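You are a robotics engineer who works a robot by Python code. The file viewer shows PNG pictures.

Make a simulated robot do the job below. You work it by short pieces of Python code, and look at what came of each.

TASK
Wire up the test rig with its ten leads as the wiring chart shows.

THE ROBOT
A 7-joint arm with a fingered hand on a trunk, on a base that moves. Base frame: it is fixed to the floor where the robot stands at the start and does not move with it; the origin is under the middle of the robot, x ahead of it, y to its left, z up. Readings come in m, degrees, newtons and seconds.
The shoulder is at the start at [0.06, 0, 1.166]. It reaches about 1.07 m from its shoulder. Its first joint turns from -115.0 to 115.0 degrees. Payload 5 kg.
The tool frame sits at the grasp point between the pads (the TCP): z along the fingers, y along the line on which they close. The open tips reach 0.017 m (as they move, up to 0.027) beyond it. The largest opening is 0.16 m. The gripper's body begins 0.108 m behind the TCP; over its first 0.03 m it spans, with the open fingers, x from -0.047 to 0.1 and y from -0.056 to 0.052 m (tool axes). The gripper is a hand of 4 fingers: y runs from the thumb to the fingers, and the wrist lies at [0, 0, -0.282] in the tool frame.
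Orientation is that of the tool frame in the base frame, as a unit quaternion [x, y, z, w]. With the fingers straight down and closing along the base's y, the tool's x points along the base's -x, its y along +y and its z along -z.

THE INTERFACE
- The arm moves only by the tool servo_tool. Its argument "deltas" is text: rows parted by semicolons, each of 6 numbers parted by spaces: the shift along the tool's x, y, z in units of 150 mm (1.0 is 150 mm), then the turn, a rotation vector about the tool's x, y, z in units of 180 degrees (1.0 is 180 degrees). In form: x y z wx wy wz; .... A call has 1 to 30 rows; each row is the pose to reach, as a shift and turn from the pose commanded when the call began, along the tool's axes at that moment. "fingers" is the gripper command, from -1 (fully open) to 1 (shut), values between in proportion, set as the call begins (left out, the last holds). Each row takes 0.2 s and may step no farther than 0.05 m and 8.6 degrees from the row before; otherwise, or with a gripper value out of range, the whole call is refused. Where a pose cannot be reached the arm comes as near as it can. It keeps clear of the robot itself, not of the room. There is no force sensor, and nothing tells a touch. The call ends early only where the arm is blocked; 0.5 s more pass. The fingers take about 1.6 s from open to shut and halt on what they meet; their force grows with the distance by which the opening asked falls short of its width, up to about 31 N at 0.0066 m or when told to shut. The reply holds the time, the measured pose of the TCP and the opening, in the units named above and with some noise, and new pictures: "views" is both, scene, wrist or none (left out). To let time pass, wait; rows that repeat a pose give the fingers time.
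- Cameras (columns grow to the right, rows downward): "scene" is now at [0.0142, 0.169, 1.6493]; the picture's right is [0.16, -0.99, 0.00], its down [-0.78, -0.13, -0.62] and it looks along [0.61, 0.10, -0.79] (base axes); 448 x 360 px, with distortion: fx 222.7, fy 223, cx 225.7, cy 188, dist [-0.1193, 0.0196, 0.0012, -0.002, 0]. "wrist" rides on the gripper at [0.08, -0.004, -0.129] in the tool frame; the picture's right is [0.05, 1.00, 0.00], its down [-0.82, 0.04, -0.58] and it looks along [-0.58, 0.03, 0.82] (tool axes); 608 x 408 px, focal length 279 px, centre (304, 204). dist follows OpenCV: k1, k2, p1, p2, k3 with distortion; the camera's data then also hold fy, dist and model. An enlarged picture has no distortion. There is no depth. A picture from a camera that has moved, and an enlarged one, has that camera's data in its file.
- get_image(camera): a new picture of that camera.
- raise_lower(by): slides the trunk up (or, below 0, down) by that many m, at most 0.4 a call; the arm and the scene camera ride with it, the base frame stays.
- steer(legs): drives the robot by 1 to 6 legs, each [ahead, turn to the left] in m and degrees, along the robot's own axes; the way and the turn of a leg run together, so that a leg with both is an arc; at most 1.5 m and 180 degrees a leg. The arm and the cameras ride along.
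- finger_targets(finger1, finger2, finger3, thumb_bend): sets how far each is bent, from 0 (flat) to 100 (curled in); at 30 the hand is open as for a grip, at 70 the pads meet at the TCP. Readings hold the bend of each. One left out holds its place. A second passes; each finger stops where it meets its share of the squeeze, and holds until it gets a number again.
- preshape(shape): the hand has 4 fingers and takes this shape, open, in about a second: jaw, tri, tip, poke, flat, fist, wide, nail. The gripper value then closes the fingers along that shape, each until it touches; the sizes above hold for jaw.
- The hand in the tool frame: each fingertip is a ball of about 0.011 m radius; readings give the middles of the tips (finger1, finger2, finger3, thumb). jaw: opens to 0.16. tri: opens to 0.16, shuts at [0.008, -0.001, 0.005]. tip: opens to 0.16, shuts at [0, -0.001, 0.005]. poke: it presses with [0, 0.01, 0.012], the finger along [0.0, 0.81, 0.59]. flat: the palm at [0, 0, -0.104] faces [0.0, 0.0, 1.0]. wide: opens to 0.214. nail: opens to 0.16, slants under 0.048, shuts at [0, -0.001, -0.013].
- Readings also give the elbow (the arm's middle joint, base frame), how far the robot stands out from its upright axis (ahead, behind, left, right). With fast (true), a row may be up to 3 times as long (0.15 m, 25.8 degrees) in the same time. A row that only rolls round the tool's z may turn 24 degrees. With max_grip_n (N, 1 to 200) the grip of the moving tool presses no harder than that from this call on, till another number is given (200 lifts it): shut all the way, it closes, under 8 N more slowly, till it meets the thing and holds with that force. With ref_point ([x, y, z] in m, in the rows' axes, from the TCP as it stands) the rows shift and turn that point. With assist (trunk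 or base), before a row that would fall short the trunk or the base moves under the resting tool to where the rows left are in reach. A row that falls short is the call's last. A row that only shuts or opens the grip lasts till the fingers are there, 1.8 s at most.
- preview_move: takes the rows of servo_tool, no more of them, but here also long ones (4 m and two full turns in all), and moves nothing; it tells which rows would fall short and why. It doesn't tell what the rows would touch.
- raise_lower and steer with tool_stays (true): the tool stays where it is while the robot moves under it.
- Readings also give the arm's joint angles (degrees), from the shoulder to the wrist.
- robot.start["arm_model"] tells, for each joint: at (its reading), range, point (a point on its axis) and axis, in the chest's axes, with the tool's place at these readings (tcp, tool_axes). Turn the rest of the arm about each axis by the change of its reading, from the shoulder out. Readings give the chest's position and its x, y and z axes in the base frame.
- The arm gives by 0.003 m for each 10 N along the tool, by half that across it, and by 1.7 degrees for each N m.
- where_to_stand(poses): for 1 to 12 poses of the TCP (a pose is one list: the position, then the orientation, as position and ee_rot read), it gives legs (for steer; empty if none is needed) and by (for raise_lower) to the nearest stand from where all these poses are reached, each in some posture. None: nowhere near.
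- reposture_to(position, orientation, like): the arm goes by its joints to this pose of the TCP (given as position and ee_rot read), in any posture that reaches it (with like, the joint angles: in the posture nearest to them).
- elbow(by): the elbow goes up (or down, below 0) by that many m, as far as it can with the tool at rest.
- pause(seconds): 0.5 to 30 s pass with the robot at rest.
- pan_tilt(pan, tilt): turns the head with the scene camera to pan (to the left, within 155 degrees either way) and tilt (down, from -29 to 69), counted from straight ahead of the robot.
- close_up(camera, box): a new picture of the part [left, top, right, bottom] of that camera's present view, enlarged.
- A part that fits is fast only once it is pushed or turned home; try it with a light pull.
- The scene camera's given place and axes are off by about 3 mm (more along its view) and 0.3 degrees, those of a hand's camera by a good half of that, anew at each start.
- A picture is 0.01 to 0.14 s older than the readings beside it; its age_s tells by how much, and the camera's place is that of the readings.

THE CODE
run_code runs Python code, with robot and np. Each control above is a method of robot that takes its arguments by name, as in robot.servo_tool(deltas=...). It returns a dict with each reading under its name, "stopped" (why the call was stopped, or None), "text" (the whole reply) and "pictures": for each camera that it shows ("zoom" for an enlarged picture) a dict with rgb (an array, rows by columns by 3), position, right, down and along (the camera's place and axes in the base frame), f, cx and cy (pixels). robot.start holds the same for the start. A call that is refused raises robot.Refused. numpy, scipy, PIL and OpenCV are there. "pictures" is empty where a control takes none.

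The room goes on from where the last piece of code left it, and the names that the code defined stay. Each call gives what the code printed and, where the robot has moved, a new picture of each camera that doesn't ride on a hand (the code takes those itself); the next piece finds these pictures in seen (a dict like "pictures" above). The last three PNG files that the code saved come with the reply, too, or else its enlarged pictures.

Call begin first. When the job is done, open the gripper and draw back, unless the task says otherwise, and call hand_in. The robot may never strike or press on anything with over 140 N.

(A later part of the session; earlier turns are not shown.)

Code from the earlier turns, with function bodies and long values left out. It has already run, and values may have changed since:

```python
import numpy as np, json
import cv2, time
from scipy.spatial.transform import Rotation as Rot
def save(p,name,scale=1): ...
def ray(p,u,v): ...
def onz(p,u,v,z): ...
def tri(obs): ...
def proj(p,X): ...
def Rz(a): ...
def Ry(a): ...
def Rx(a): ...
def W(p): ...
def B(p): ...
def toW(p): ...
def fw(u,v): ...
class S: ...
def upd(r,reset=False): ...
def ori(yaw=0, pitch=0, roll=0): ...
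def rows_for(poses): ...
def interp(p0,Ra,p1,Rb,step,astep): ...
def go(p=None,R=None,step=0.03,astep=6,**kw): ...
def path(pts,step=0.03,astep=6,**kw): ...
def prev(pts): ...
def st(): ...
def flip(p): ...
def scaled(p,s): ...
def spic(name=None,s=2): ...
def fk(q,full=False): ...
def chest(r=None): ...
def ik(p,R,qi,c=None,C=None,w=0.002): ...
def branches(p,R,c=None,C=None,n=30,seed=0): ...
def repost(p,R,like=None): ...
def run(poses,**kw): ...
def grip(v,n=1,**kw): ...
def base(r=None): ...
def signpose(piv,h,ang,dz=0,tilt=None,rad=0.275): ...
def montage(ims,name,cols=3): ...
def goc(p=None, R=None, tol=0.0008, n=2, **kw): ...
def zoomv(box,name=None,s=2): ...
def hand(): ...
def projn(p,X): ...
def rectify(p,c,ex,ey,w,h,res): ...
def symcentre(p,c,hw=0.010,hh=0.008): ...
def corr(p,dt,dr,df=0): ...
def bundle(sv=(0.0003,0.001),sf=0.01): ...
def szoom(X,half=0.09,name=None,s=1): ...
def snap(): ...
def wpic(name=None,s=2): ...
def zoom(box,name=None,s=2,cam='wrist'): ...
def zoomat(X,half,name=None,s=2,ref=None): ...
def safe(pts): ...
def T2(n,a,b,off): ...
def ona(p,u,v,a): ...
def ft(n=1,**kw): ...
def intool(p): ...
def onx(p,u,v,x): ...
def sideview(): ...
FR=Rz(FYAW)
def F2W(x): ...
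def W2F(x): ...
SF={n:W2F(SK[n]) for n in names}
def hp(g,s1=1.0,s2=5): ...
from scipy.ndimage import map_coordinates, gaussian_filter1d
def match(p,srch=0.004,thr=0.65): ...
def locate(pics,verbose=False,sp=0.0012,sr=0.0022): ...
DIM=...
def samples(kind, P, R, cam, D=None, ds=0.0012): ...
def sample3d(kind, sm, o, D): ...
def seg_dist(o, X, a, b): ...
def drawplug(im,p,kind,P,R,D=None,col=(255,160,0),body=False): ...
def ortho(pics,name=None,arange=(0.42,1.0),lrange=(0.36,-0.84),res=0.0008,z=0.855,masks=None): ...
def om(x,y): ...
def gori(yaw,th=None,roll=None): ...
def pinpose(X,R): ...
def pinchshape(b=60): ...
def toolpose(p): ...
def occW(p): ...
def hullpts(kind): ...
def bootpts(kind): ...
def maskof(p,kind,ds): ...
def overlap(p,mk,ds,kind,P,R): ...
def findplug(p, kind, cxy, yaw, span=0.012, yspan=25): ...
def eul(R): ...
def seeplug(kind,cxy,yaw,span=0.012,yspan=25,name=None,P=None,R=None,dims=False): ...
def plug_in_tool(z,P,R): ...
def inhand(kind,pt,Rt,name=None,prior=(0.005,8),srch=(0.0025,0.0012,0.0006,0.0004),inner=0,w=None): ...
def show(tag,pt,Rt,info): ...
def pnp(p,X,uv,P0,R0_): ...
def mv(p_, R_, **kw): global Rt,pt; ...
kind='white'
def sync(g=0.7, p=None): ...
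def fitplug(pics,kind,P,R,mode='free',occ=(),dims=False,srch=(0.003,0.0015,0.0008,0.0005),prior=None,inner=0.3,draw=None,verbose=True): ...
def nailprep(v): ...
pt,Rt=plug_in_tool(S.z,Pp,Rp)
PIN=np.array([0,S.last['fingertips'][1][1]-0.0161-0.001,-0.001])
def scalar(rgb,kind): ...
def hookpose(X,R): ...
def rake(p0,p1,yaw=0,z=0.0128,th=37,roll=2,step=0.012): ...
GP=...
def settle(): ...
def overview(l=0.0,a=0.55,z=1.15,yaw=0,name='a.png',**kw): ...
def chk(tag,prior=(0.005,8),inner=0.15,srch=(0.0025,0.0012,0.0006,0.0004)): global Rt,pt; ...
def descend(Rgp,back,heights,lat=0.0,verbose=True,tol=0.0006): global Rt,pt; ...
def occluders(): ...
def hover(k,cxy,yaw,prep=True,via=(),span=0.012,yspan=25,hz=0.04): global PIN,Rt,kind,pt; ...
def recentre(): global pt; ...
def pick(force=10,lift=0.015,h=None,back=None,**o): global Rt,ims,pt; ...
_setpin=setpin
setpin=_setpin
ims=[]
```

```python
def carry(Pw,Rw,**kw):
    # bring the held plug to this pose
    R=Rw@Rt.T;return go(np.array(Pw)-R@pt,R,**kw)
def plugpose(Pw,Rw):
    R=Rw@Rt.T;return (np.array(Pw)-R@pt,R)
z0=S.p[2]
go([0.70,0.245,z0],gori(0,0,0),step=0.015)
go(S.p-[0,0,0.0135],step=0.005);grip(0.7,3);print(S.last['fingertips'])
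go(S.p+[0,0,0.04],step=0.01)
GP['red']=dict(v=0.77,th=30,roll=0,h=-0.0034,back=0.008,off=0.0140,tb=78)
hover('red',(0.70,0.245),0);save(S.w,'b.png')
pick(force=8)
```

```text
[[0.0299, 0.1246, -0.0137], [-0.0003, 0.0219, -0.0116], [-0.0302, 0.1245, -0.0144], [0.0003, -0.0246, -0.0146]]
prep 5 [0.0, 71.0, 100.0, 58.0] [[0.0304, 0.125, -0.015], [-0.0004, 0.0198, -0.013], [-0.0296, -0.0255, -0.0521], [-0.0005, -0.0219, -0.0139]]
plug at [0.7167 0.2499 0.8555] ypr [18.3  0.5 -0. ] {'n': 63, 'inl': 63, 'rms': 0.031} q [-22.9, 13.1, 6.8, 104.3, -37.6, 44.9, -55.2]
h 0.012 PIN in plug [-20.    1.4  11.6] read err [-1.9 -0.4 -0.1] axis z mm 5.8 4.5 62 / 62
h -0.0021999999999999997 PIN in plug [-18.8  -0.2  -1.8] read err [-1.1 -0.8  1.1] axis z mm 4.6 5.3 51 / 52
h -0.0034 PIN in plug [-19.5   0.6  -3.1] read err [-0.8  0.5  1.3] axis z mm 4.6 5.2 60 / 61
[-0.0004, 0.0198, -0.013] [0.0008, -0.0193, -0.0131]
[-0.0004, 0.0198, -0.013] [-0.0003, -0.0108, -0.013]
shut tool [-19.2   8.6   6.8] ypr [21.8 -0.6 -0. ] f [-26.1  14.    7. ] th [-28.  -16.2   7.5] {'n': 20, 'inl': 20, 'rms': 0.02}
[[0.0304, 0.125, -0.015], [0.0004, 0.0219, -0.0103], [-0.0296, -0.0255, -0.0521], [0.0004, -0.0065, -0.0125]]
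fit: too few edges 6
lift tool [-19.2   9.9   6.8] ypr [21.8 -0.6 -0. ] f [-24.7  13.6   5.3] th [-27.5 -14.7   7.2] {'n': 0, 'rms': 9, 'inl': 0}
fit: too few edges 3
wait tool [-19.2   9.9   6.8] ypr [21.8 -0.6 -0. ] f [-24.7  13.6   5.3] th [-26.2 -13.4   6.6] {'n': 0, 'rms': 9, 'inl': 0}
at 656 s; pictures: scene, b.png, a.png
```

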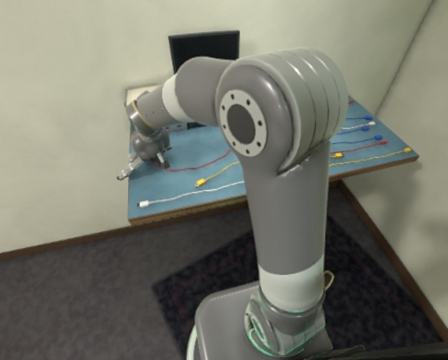

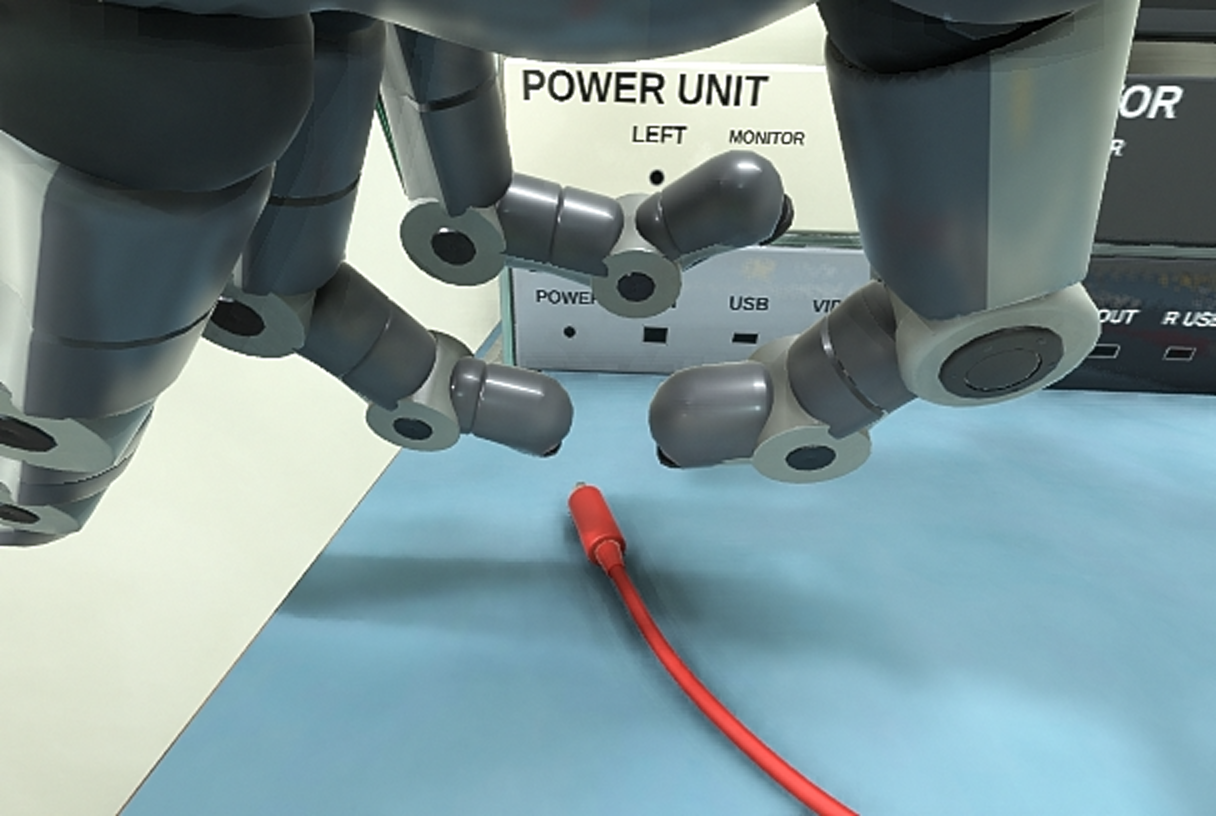

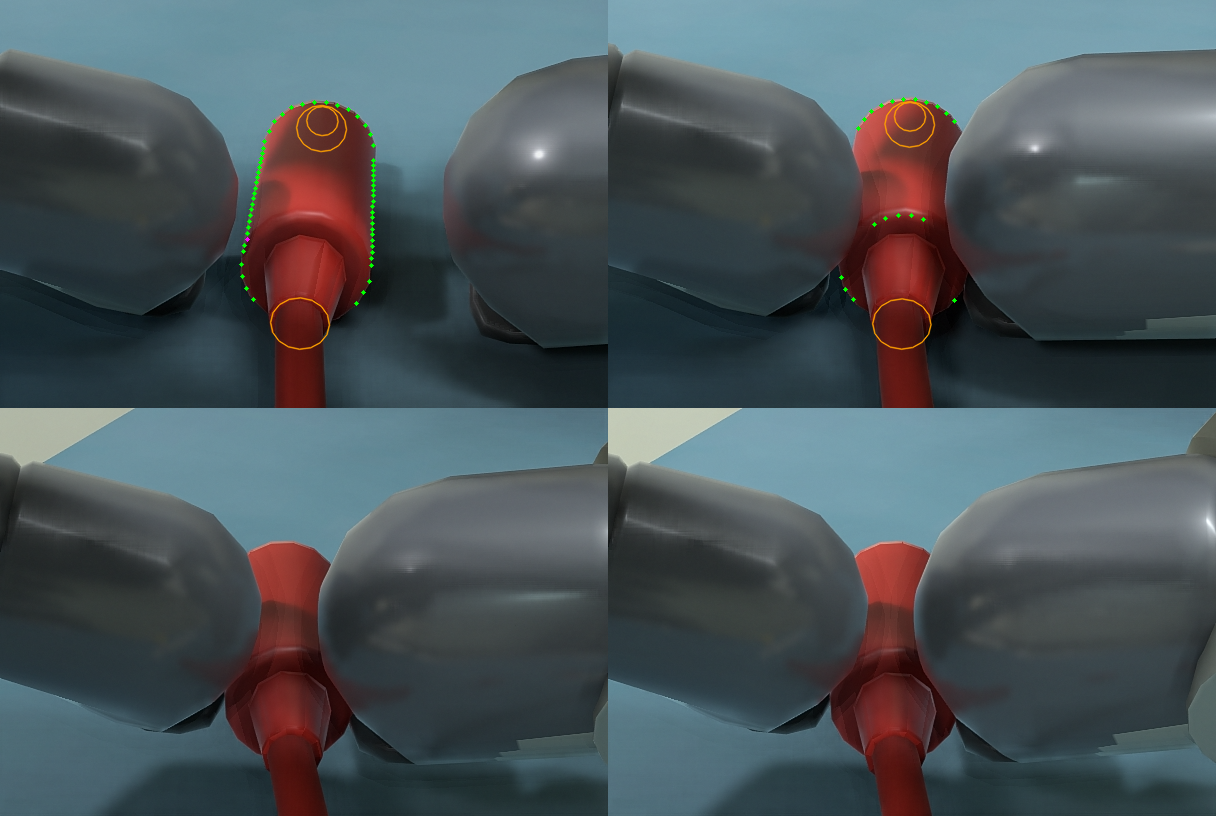

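```python
from scipy.optimize import minimize
def occmask(p,occ,ds,shrink=0.001):
    h,w=p['rgb'].shape[:2];m=np.zeros((h//ds,w//ds),np.uint8)
    for a,b,r in occ:
        for t in np.linspace(0,1,8):
            X=a+(b-a)*t;uv=(projn(p,X)+.5)/ds-.5;d=(X-p['position'])@p['along']
            cv2.circle(m,(int(uv[0]),int(uv[1])),int((r-shrink)/d*p['f']/ds),1,-1)
    return m>0
def coarse(p,kind,P,R,occ,sp=0.003,sa=7):
    ds=2;mk=maskof(p,kind,ds);om_=occmask(p,occ,ds);mk[om_&(mk<0)]=-0.05
    c=np.array([-DIM[kind]['L']+0.008,0,0]);C0=P+R@c
    sc=np.array([sp,sp,sp,sa,sa,sa],float)
    if kind=='red': sc[3]=1e-6
    def pose(x):
        x=x*sc;Rn=R@Rot.from_rotvec(x[3:],degrees=True).as_matrix();return C0+R@x[:3]-Rn@c,Rn
    f=lambda x:-overlap(p,mk,ds,kind,*pose(x))+25*(x@x)
    rng=np.random.default_rng(0);mu=np.zeros(6);Cv=np.eye(6)
    for it in range(14):
        X=rng.multivariate_normal(mu,Cv,70);X[0]=mu;v=np.array([f(x) for x in X]);E=X[np.argsort(v)[:10]]
        Cv=0.5*Cv+0.5*((E-mu).T@(E-mu)/len(E));mu=E.mean(0)
    return pose(mu)
def inhand(kind,pt,Rt,name=None,prior=(0.005,8),srch=(0.0025,0.0012,0.0006,0.0004),inner=0,w=None,search=False,z=None):
    if z is None:
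        w=w or wpic();t,R=toolpose(w)
        z=zoomat(t+R@(pt-Rt@[DIM[kind]['L']/2,0,0]),0.02,ref=w,s=1);S.w=w
    zt=intool(z);dr=[]
    if search: pt,Rt=coarse(zt,kind,pt,Rt,occluders());srch=(0.001,0.0006,0.0004)
    p1,R1,info=fitplug([zt],kind,pt,Rt,occ=occluders(),srch=srch,inner=inner,draw=dr,prior=prior)
    if not dr: dr=[z['rgb'].copy()];drawplug(dr[0],zt,kind,p1,R1,body=True)
    S.dr=dr[0];S.z=z
    if name: save(S.dr,name)
    return p1,R1,info
def chk(tag,prior=(0.003,6),inner=0.15,srch=(0.0025,0.0012,0.0006,0.0004),search=True,z=None):
    global pt,Rt
    pt,Rt,info=inhand(kind,pt,Rt,prior=prior,inner=inner,srch=srch,search=search,z=z)
    f=np.array(S.last['fingertips'])
    print(tag,'tool',(pt*1000).round(1),'ypr',eul(S.R@Rt).round(1),'f',(Rt.T@(f[1]-pt)*1000).round(1),'th',(Rt.T@(f[3]-pt)*1000).round(1),info);ims.append(S.dr)
ims=[];t=time.time();chk('re',z=S.z);print(time.time()-t)
im=S.z['rgb'].copy();drawplug(im,intool(S.z),kind,pt,Rt,body=True);ims.append(im)
upd(robot.pause(seconds=2));print(S.last['fingertips']);chk('2s');upd(robot.pause(seconds=3));print(S.last['fingertips']);chk('5s')
montage(ims,'a.png',2)
```

```text
re tool [-17.8  12.6  11.2] ypr [24.  2.  0.] f [-25.8  11.9   8.6] th [-28.4 -15.    9.9] {'n': 14, 'inl': 14, 'rms': 0.031}
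0.8251495361328125
[[0.0304, 0.125, -0.015], [0.0004, 0.0219, -0.0103], [-0.0296, -0.0255, -0.0521], [-0.0004, -0.0051, -0.0114]]
2s tool [-19.1  12.8  12.9] ypr [23.9  0.8  0. ] f [-27.6  11.9   9.9] th [-30.2 -15.   11.2] {'n': 14, 'inl': 14, 'rms': 0.024}
[[0.0304, 0.125, -0.015], [0.0004, 0.0219, -0.0103], [-0.0296, -0.0255, -0.0521], [-0.0004, -0.0051, -0.0114]]
5s tool [-19.7  12.9  13.7] ypr [23.9  0.4  0. ] f [-28.4  11.9  10.5] th [-31.  -15.   11.8] {'n': 14, 'inl': 14, 'rms': 0.028}
at 661 s; pictures: scene, a.png
```

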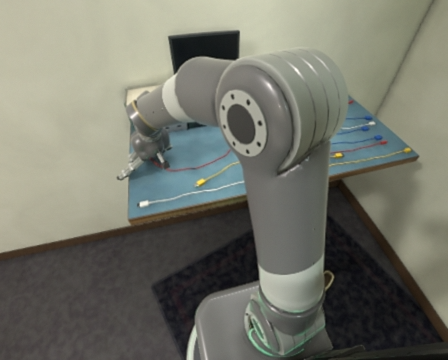

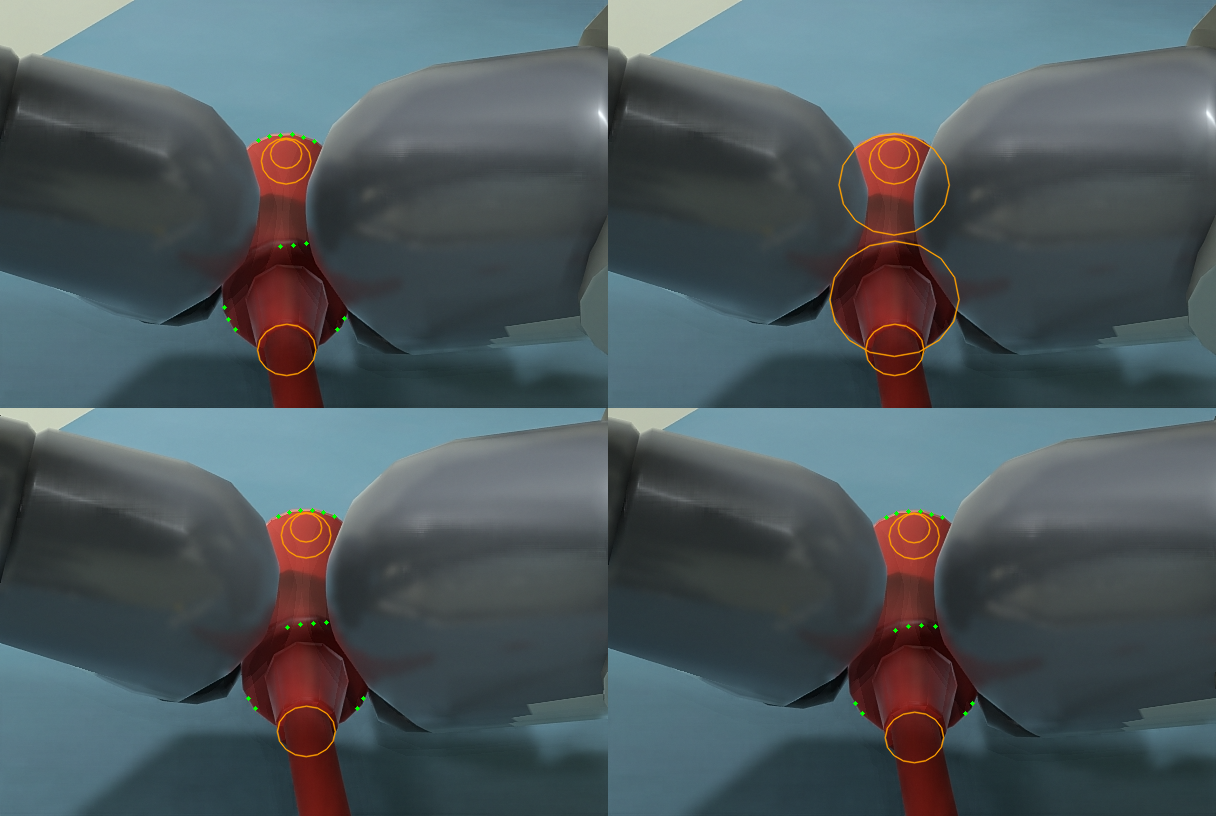

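```python
import inspect
src_fit=None
_fit_prev=fitplug
def fitplug(pics,kind,P,R,mode='free',occ=(),dims=False,srch=(0.003,0.0015,0.0008,0.0005),prior=None,inner=0.3,draw=None,axial=None,extra=None):
    P=np.array(P,float);R=np.array(R);D=dict(DIM[kind]);P0,R0_=P.copy(),R.copy()
    sc=[cv2.GaussianBlur(scalar(p['rgb'],kind),(0,0),0.7) for p in pics]
    gr=[cv2.GaussianBlur(p['rgb'].astype(np.float32).mean(2),(0,0),1.2) for p in pics]
    SM=samples(kind,P,R,P+1,ds=0.0007);pr_=prior or (0.01,20)
    if kind=='red': SM=SM+[('c',e,a) for e in(0,1) for a in np.arange(6,360,12)]
    for sr in srch:
        M=[]
        for ip,p in enumerate(pics):
            o=R.T@(p['position']-P);h,w=sc[ip].shape
            for sm in SM:
                x,n,tg,ty=sample3d(kind,sm,o,D)
                if ty<0 or (ty==1 and (inner==0 or sr>0.0016)): continue
                X=P+R@x
                if any(seg_dist(p['position'],X,a,b)<r for a,b,r in occ): continue
                if seg_dist(o,x,np.array([-D['L']-0.002,0,0]),np.array([-D['L']-0.03,0,-0.002]))<0.0038: continue
                if ty==1 and x[0]>-0.002: continue
                if o[0]>0.003 and x[0]>-0.002 and abs(x[1])<D['w']/2+0.002 and x[2]<0: continue
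                uv=projn(p,X);t2=projn(p,X+R@tg*1e-4)-uv
                if np.linalg.norm(t2)<1e-9: continue
                t2/=np.linalg.norm(t2);n2=np.array([-t2[1],t2[0]])
                if n2@(projn(p,X+R@n*1e-4)-uv)<0:n2=-n2
                mpp=((X-p['position'])@p['along'])/p['f']
                k=int(sr/mpp)+3
                if min(uv)<k or uv[0]>w-k or uv[1]>h-k: continue
                ss=np.arange(-k,k+1.);tt=np.linspace(-1,1,5)*0.0003/mpp
                pts=uv+ss[:,None,None]*n2+tt[None,:,None]*t2
                pr=map_coordinates((sc if ty==0 else gr)[ip],[pts[...,1],pts[...,0]],order=1).mean(1)
                sg=max(0.7,(0.00006 if ty==0 else 0.0003)/mpp)
                g=-gaussian_filter1d(pr,sg,order=1,mode='nearest')*sg*2.5
                if ty==1:g=abs(g)
                i=int(np.argmax(g*np.exp(-0.5*(ss/k)**2)))
                if i<1 or i>=len(g)-1 or g[i]<(8 if ty==0 else 6): continue
                den=g[i-1]-2*g[i]+g[i+1];off=ss[i]+(np.clip(0.5*(g[i-1]-g[i+1])/den,-1,1) if den<0 else 0)
                M.append((ip,x,uv+off*n2,n2,mpp,1.0 if ty==0 else inner))
        for x,uv in (extra or []):
            mpp=((P+R@np.array(x)-pics[0]['position'])@pics[0]['along'])/pics[0]['f']
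            for n2 in np.eye(2): M.append((0,np.array(x,float),np.array(uv,float),n2,mpp,1.0))
        if len(M)<8: print('fit: too few edges',len(M)); return P0,R0_,dict(n=0,rms=9,inl=0)
        IP=np.array([m[0] for m in M]);X=np.array([m[1] for m in M]);UV=np.array([m[2] for m in M]);N2=np.array([m[3] for m in M]);WG=np.array([m[4]*m[5] for m in M])/0.00005
        def unpack(z):
            Dn=dict(D);Xn=X
            if dims:
                Dn['L']+=z[6];Dn['W']+=z[7];Dn['H']=Dn['H']+z[8] if kind!='red' else Dn['W']
                Xn=X*[Dn[k]/D[k] for k in 'LWH']
            if mode=='table': return P+[z[0],z[1],0],Rz(np.degrees(z[5]/0.02))@R,Dn,Xn
            return P+z[:3],R@Rot.from_rotvec(z[3:6]/0.02).as_matrix(),Dn,Xn
        def f(z):
            Pn,Rn,Dn,Xn=unpack(z);r=np.zeros(len(M))
            for ip,p in enumerate(pics):
                m=IP==ip;r[m]=((projn(p,Pn+Xn[m]@Rn.T)-UV[m])*N2[m]).sum(1)*WG[m]
            e=Rot.from_matrix(R0_.T@Rn).as_rotvec(degrees=True)
            if kind=='red': e[0]*=20
            ax=[3*((Rn.T@(axial[0]-Pn))[0]-axial[1])/axial[2]] if axial is not None else []
            return np.r_[r,3*(Pn-P0)/pr_[0],3*e/pr_[1],z/0.02,ax]
        z=np.zeros(9 if dims else 6)
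        for c in np.geomspace(sr/0.00005/2,max(1.5,sr/0.00005/10),10):
            r=f(z);J=np.stack([(f(z+1e-6*e)-r)/1e-6 for e in np.eye(len(z))],1)
            wv=np.ones(len(r));wv[:len(M)]=1/(1+(r[:len(M)]/c)**2)
            z=z-np.linalg.solve(J.T@(J*wv[:,None]),J.T@(wv*r))
        res=f(z)[:len(M)];P,R,D,_=unpack(z)
    inl=abs(res)<2.5
    info=dict(n=len(M),inl=int(inl.sum()),rms=round(float(np.sqrt(np.mean(res[inl]**2))*0.05),3))
    if dims: info['D']={k:round(float(D[k]*1000),2) for k in 'LWH'}
    if draw is not None:
        for ip,p in enumerate(pics):
            im=p['rgb'].copy();drawplug(im,p,kind,P,R,D)
            for m,ok in zip(M,inl):
                if m[0]==ip: cv2.circle(im,tuple(int(round(x)) for x in m[2]),1,(0,255,0) if ok else (255,0,255),-1)
            draw.append(im)
    return P,R,info
S.axial=None
def inhand(kind,pt,Rt,name=None,prior=(0.005,8),srch=(0.0025,0.0012,0.0006,0.0004),inner=0,w=None,search=False,z=None,extra=None):
    if z is None:
        w=w or wpic();t,R=toolpose(w)
        z=zoomat(t+R@(pt-Rt@[DIM[kind]['L']/2,0,0]),0.02,ref=w,s=1);S.w=w
    zt=intool(z);dr=[]
    if search: pt,Rt=coarse(zt,kind,pt,Rt,occluders());srch=(0.001,0.0006,0.0004)
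    p1,R1,info=fitplug([zt],kind,pt,Rt,occ=occluders(),srch=srch,inner=inner,draw=dr,prior=prior,axial=S.axial,extra=extra)
    if not dr: dr=[z['rgb'].copy()];drawplug(dr[0],zt,kind,p1,R1,body=True)
    S.dr=dr[0];S.z=z
    if name: save(S.dr,name)
    return p1,R1,info
S.axial=(np.array([0,0.012,-0.001]),-0.0197,0.0003)
ims=[];chk('re',z=S.z,search=False,srch=(0.001,0.0006,0.0004));chk('re',z=S.z,search=False,srch=(0.001,0.0006,0.0004))
def level(Rw_now):
    # wanted world orientation of the plug at the socket
    if kind!='red': return FR.copy()
    x=Rt[:,0];y=np.array([0,1.,0]);y-=x*(x@y);y/=np.linalg.norm(y)
    Rp_=np.stack([x,y,np.cross(x,y)],1)     # plug frame that follows the hand's roll
    return FR@Rx(S.roll)@Rp_.T@Rt
def sockpose(n,gap,dy=0,dz=0):
    # gap: from the plug's tip to the face
    return plugpose(F2W(SF[n]+[-gap-DIM[kind]['T'],dy,dz]),level(None))
S.roll=2
pts=[(S.p+[0,0,0.012],S.R),sockpose('LP_P',0.05,0,0.004),sockpose('LP_P',0.015)]
if safe(pts): path(pts,step=0.012,astep=4)
settle();st();chk('front',search=False,srch=(0.0015,0.0008,0.0004))
save(S.w,'b.png');montage(ims,'a.png',2)
```

```text
re tool [-16.7  12.4   9.7] ypr [24.   2.8  0. ] f [-24.2  11.9   7.6] th [-26.7 -15.    8.9] {'n': 26, 'inl': 26, 'rms': 0.039}
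re tool [-16.6  12.4   9.7] ypr [24.   2.9  0. ] f [-24.1  11.9   7.6] th [-26.7 -15.    8.8] {'n': 26, 'inl': 26, 'rms': 0.039}
t 664.3 p [0.8042 0.259  0.8733] err mm [-1.   0.6  0.1] rot err [-0.22 -0.13  0.41] w 0.119 q [-24.1, 28.2, 2.7, 85.9, -38.0, 45.5, -53.5] trunk [-0.515, 0.475]
front tool [-16.7  12.4   9.5] ypr [ 0.7 -0.4  1.7] f [-24.   11.9   7.6] th [-26.6 -15.    8.8] {'n': 25, 'inl': 23, 'rms': 0.063}
at 664 s; pictures: scene, b.png, a.png
```

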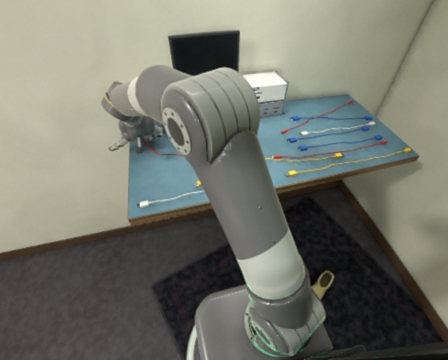

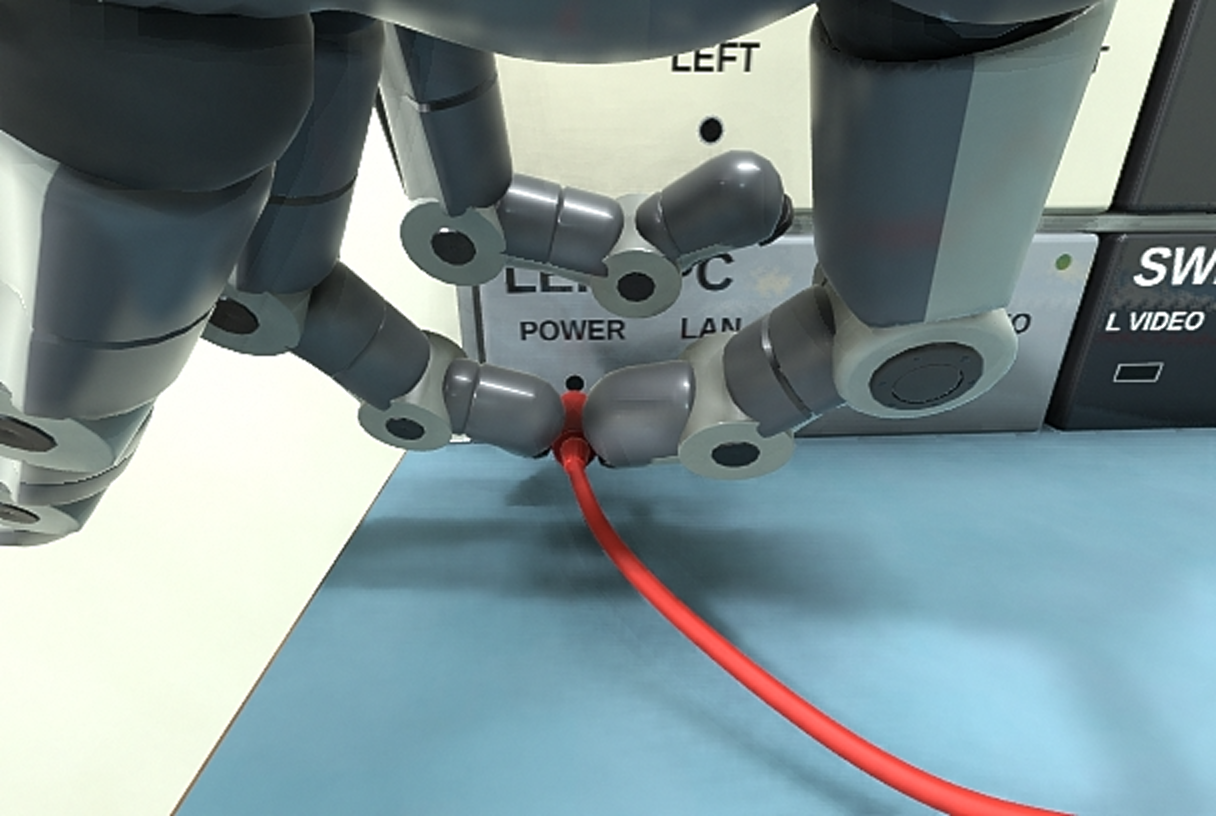

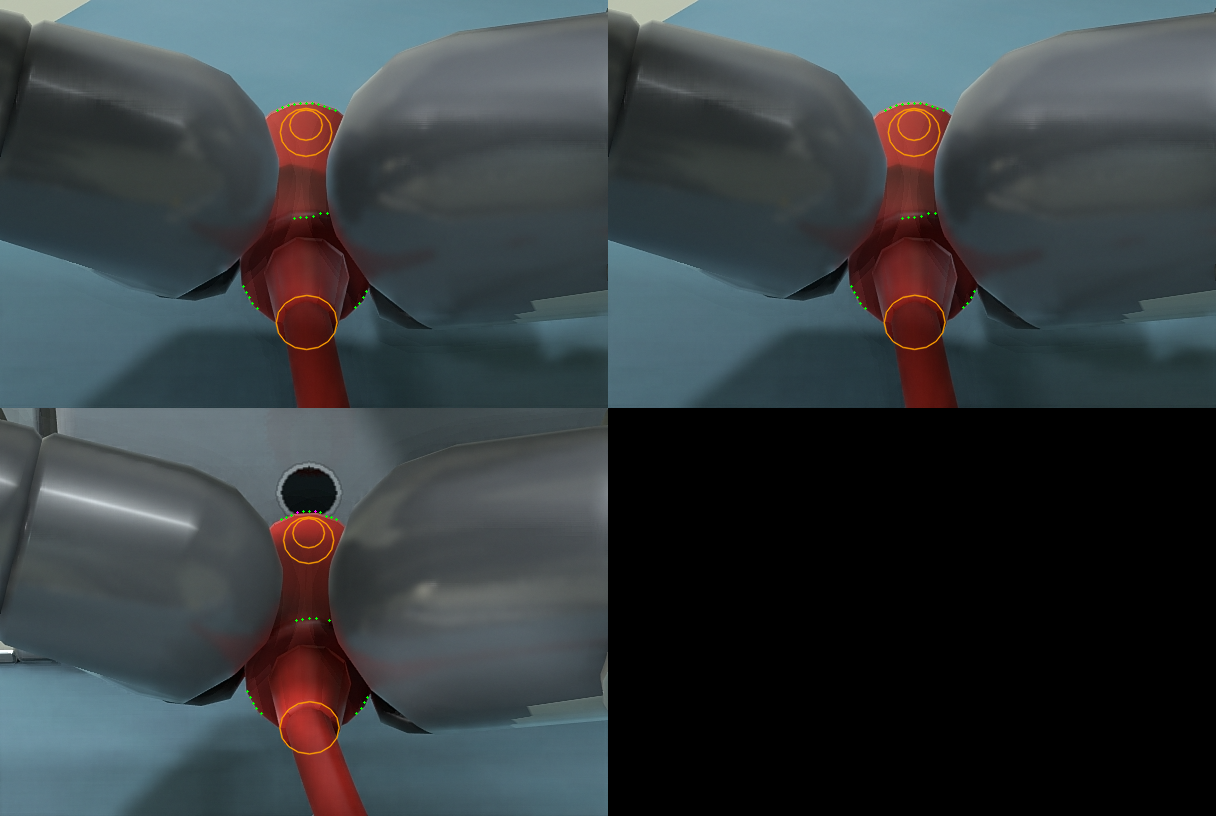

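```python
F3=[np.array(x) for x in[(-0.0415,-0.003,-0.031),(-0.043,0.036,-0.037)]]
def look(n,tag='',fit=True,search=False):
    global pt,Rt
    settle();w=wpic();S.w=w
    zm=zoom([400,90,880,412],None,1)
    if fit:
        pt,Rt,info=inhand(kind,pt,Rt,prior=(0.003,4),srch=(0.0012,0.0006,0.0004),inner=S.inner,w=w,search=search);pics=[w,zm,S.z]
    else: info=None;pics=[w,zm]
    # all pictures share one pose
    for q in pics[1:]:
        for k_ in('position','right','down','along'): q[k_]=w[k_]
    dt,dr_,N=locate(pics);wc=corr(w,dt,dr_);S.wc=wc
    t,R=toolpose(wc);S.t,S.Rt=t,R
    tip=W2F(t+R@(pt+Rt@[DIM[kind]['T'],0,0]))-SF[n];ang=eul(FR.T@R@Rt)
    cl=-max(W2F(t+R@x)[0] for x in F3)
    print(tag,'tip',(tip*1000).round(2),'ypr',ang.round(1),'f3 gap %.1f'%(cl*1000),'hand-cmd',(FR.T@(t+R@pt-S.p-S.R@pt)*1000).round(1),'in hand',(pt*1000).round(1),'N',N,info and (info['inl'],info['n']))
    return tip,ang
S.inner=0.15
def nudge(d,dR=None,**kw):
    # shift the hand by d (face frame), turning by dR about the plug's tip
    c=S.p+S.R@(pt+Rt@[DIM[kind]['T'],0,0]);dR=np.eye(3) if dR is None else dR
    return go(c+dR@(S.p-c)+FR@np.array(d),dR@S.R,**kw)
def align(n,gap,tol=0.0003,dz=0.0,dy=0.0,it=5,ypr=(0,0,0)):
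    for k in range(it):
        tip,ang=look(n,'align')
        e=np.array([-gap,dy,dz])-tip;ea=np.array(ang)-ypr
        if kind=='red': ea[2]=0
        if abs(e[1:]).max()<tol and abs(e[0])<0.0012 and abs(ea).max()<1.0: return True
        dR=FR@Rot.from_euler('ZYX',ea,degrees=True).as_matrix().T@FR.T if abs(ea).max()>0.7 else None
        nudge(e,dR,step=0.005,astep=2)
    return False
align('LP_P',0.004)
montage([S.dr,cv2.resize(S.w['rgb'],(608,408))],'a.png',2)
```

```text
align tip [-16.76  -0.04   0.83] ypr [ 0.4 -0.6  1.5] f3 gap 26.9 hand-cmd [-1.7 -0.1  0.5] in hand [-16.7  12.4   9.5] N 22 (22, 25)
align tip [-2.93  1.14 -0.31] ypr [-0.2 -1.   1.5] f3 gap 13.0 hand-cmd [-0.6  1.3  0. ] in hand [-16.8  12.2   9.4] N 14 (25, 25)
align tip [-3.81 -0.17 -0.08] ypr [ 0.4 -0.1  1.8] f3 gap 12.9 hand-cmd [-0.5  0.8 -0.1] in hand [-16.8  12.5   9.3] N 13 (26, 26)
at 667 s; pictures: scene, a.png
```

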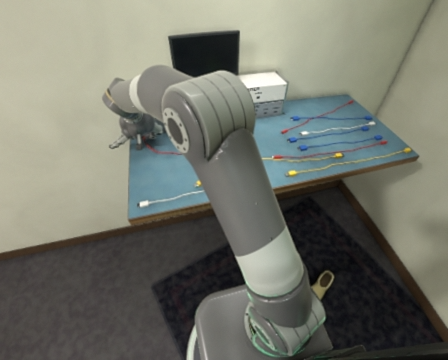

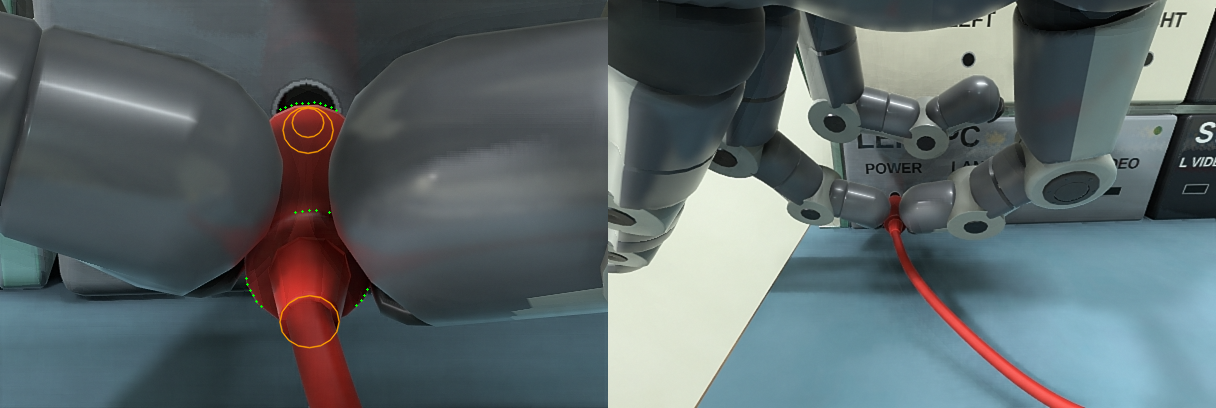

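```python
ims=[]
for k_ in range(4):
    nudge([0.0022,0,0],step=0.0011);tip,ang=look('LP_P','in');ims.append(S.dr)
montage(ims,'a.png',2)
```

```text
in tip [-2.07 -0.83  0.96] ypr [ 1.  -0.2  1.8] f3 gap 11.3 hand-cmd [-0.9 -0.1  1. ] in hand [-16.8  12.7   9.4] N 16 (29, 29)
in tip [-0.24  0.34  0.45] ypr [2.  1.  1.8] f3 gap 9.5 hand-cmd [-1.3  0.5  2.3] in hand [-15.8  13.1  10.8] N 17 (28, 29)
in tip [ 2.02  0.34 -0.  ] ypr [ 2.2 -3.   1.8] f3 gap 7.3 hand-cmd [-1.3  0.2  1.2] in hand [-15.9  13.3  10.8] N 14 (44, 45)
in tip [ 4.58 -0.39 -1.31] ypr [ 1.  -4.9  1.9] f3 gap 4.9 hand-cmd [-1.1  0.1  1. ] in hand [-15.3  12.9  12.1] N 14 (39, 56)
at 672 s; pictures: scene, a.png
```

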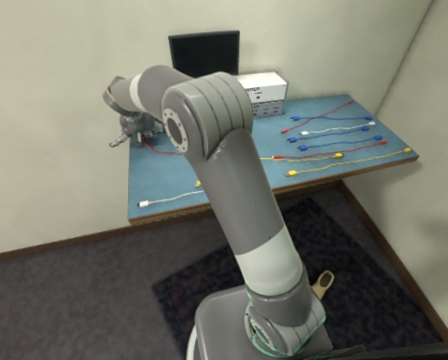

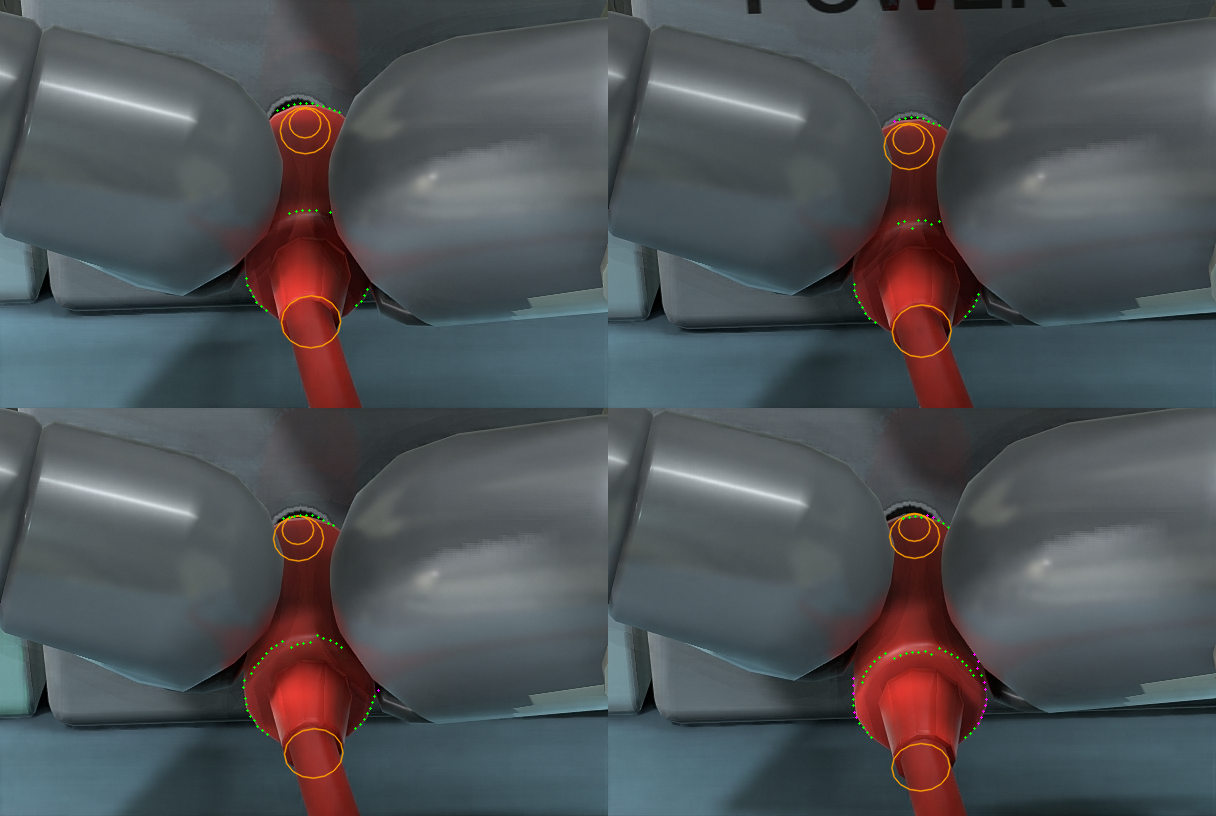

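```python
S.axial=None
pt=pt-Rt@[0.005,0,0]
for k_ in range(2): tip,ang=look('LP_P','free',search=(k_==0))
print(S.last['fingertips'])
q=scaled(S.z,2);im=q['rgb'].copy();drawplug(im,intool(q),kind,pt,Rt,body=True);save(im,'a.png')
hc=szoom(F2W(SF['LP_P']),0.06,'b.png',2)
```

```text
free tip [ 2.88  4.18 -0.17] ypr [ 9.  -5.8  1. ] f3 gap 4.9 hand-cmd [-1.1  0.1  1. ] in hand [-14.2  16.   10.3] N 14 (42, 63)
free tip [2.25 5.42 0.65] ypr [11.  -6.7  0.8] f3 gap 4.9 hand-cmd [-1.1  0.1  0.9] in hand [-14.1  16.9   9.4] N 14 (44, 67)
[[0.0304, 0.125, -0.015], [0.0004, 0.0219, -0.0103], [-0.0296, -0.0255, -0.0521], [-0.0003, -0.0065, -0.0119]]
at 673 s; pictures: scene, a.png, b.png
```

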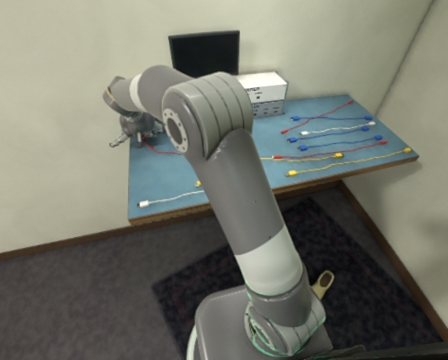

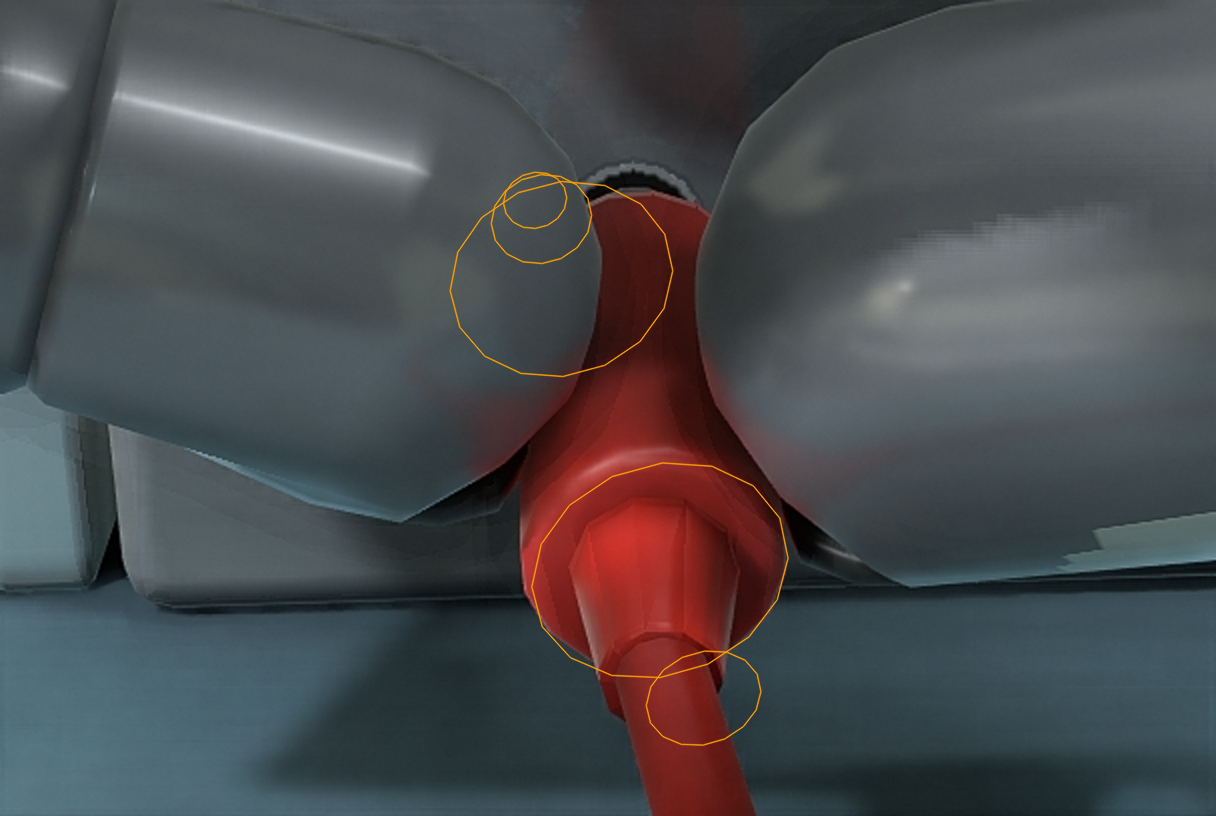

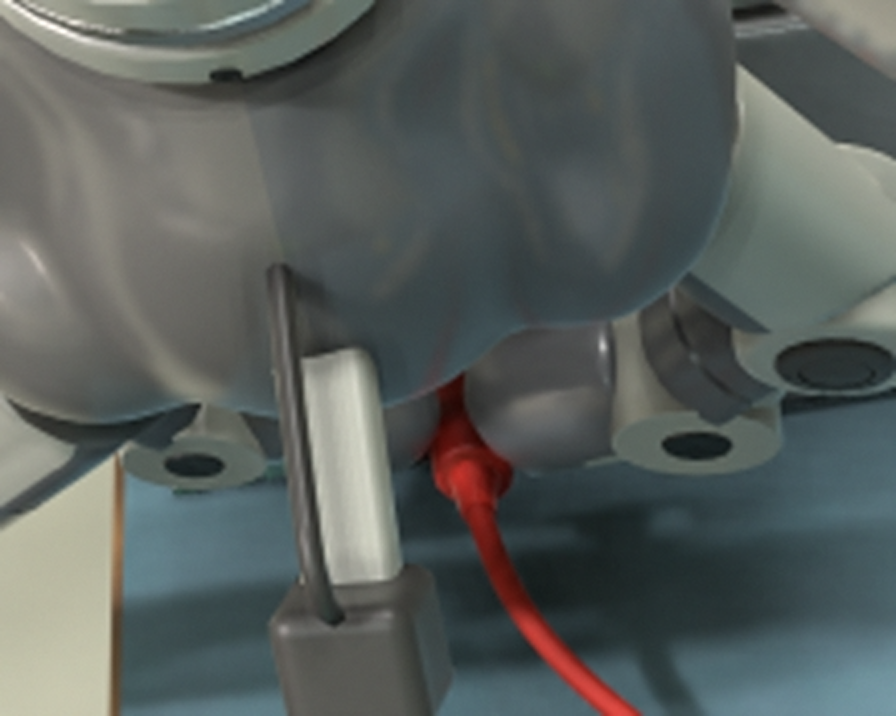

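```python
Lr=DIM['red']['L']
pt=np.array([-0.0125,0.0129,0.0085]);Rt=S.Rt.T@FR@Ry(-3)
def px(u,v): return ((u+.5)/2-.5,(v+.5)/2-.5)
ex=[((-Lr,0,0),px(655,569)),((-Lr-0.0095,0,0),px(664,684))]
zt=intool(S.z);dr=[]
pt,Rt,info=fitplug([zt],'red',pt,Rt,occ=occluders(),srch=(0.002,0.001,0.0006,0.0004),inner=0.1,prior=(0.005,4),extra=ex,draw=dr)
print(pt*1000,info,'tip',(W2F(S.t+S.Rt@(pt+Rt@[0.009,0,0]))-SF['LP_P'])*1000,eul(FR.T@S.Rt@Rt))
q=scaled(S.z,2);im=cv2.resize(dr[0],(1216,816));drawplug(im,intool(q),kind,pt,Rt,body=True);save(im,'a.png')
```

```text
[-12.3050826   12.44618875   8.05640955] {'n': 60, 'inl': 49, 'rms': 0.029} tip [-0.14430014 -0.31835747  0.059462  ] [ 1.27321922 -2.39157667 -0.05989139]
at 673 s; pictures: a.png
```

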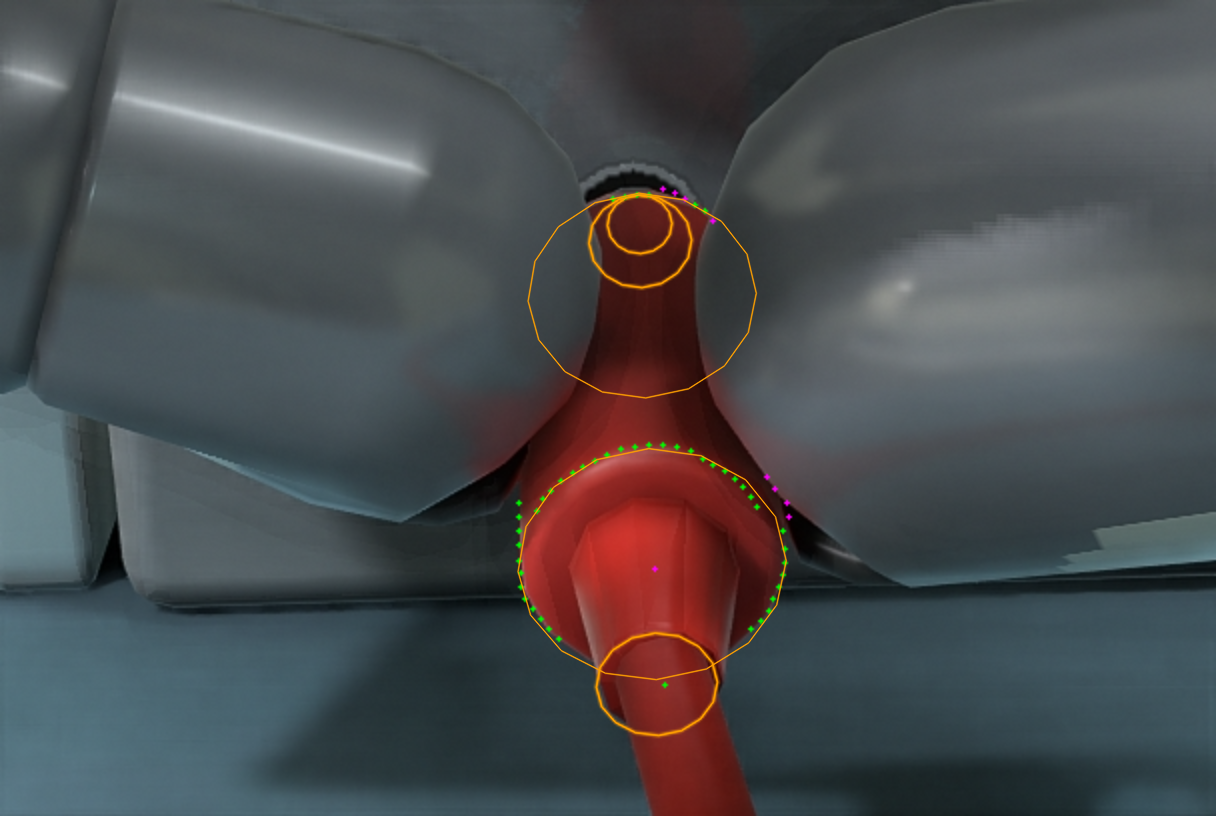

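```python
ims=[]
run([(S.p,S.R)],max_grip_n=20);settle();print(S.last['fingertips'])
tip,ang=look('LP_P','20N');ims.append(S.dr)
ft(1,thumb_bend=78);print(S.last['fingertips'],S.last['bend'])
settle();pt[1]=(S.last['fingertips'][1][1]+S.last['fingertips'][3][1])/2+0.0045
tip,ang=look('LP_P','ft');ims.append(S.dr);print(S.last['fingertips'])
montage(ims,'a.png',2)
```

```text
[[0.0306, 0.1256, -0.0163], [0.0004, 0.0219, -0.0103], [-0.0296, -0.0255, -0.0521], [-0.0003, -0.0065, -0.0119]]
20N tip [-0.37 -0.47  0.12] ypr [ 1.  -2.2 -0. ] f3 gap 4.9 hand-cmd [-1.1  0.1  0.9] in hand [-12.2  12.3   7.9] N 14 (50, 55)
[[0.0306, 0.1256, -0.0163], [0.0004, 0.0219, -0.0103], [-0.0296, -0.0255, -0.0521], [-0.0003, -0.0065, -0.0119]] [0.0, 70.0, 100.0, 78.0]
ft tip [-0.41 -0.41  0.11] ypr [ 1.1 -2.2 -0.1] f3 gap 4.9 hand-cmd [-1.1  0.1  0.9] in hand [-12.1  12.3   7.8] N 14 (50, 55)
[[0.0306, 0.1256, -0.0163], [0.0004, 0.0219, -0.0103], [-0.0296, -0.0255, -0.0521], [-0.0003, -0.0065, -0.0119]]
at 676 s; pictures: scene, a.png
```

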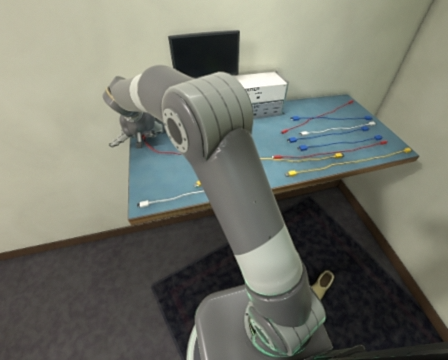

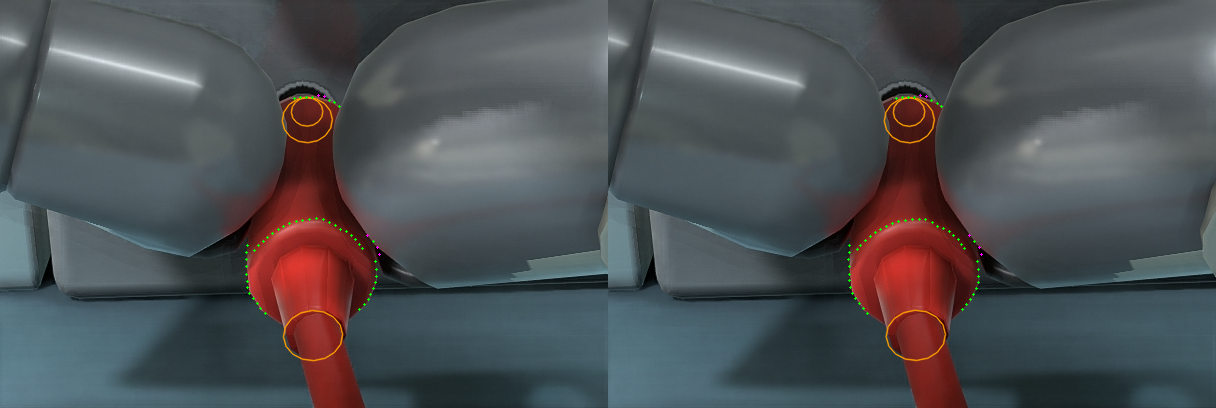

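```python
ims=[]
for tb in (80,82):
    ft(1,thumb_bend=tb);settle();print(S.last['fingertips'],S.last['bend'])
    f=S.last['fingertips'];pt[1]=f[1][1]-0.0095
    tip,ang=look('LP_P','tb%d'%tb);ims.append(S.dr)
    if abs(tip[1:]).max()>0.002: break
montage(ims,'a.png',2)
```

```text
[[0.0306, 0.1256, -0.0163], [-0.0004, 0.0267, -0.0085], [-0.0296, -0.0255, -0.0521], [0.0004, 0.0084, -0.0161]] [0.0, 66.0, 100.0, 79.0]
tb80 tip [ 3.99  0.9  -3.38] ypr [-2.9 -3.5  0.1] f3 gap 4.8 hand-cmd [-1.   0.1  0.9] in hand [-13.7  14.6  13.2] N 16 (17, 24)
at 679 s; pictures: scene, a.png
```

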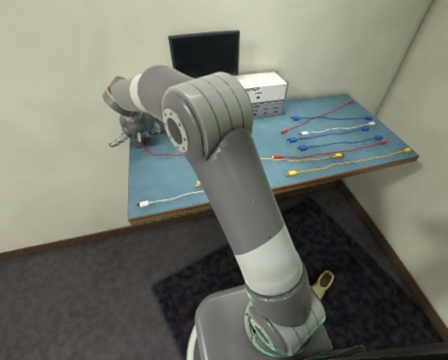

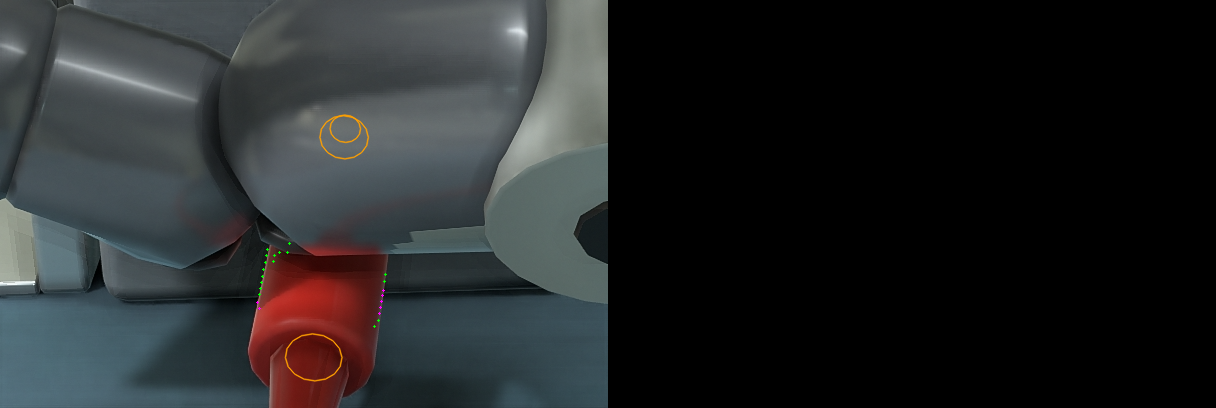

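```python
go(S.p+[-0.004,0,0.008],step=0.004);go(S.p+[-0.015,0,0.022],step=0.008);settle()
w=wpic('a.png');dt,dr_,N=locate([w],True);wc=corr(w,dt,dr_)
z=zoomat(F2W(SF['LP_P']+[-0.02,0,-0.005]),0.03,'b.png',ref=wc)
```

```text
locate n 17 rms 0.65 [-0.58  0.14 -0.19] [ 0.14  0.11 -0.  ]
at 681 s; pictures: scene, a.png, b.png
```

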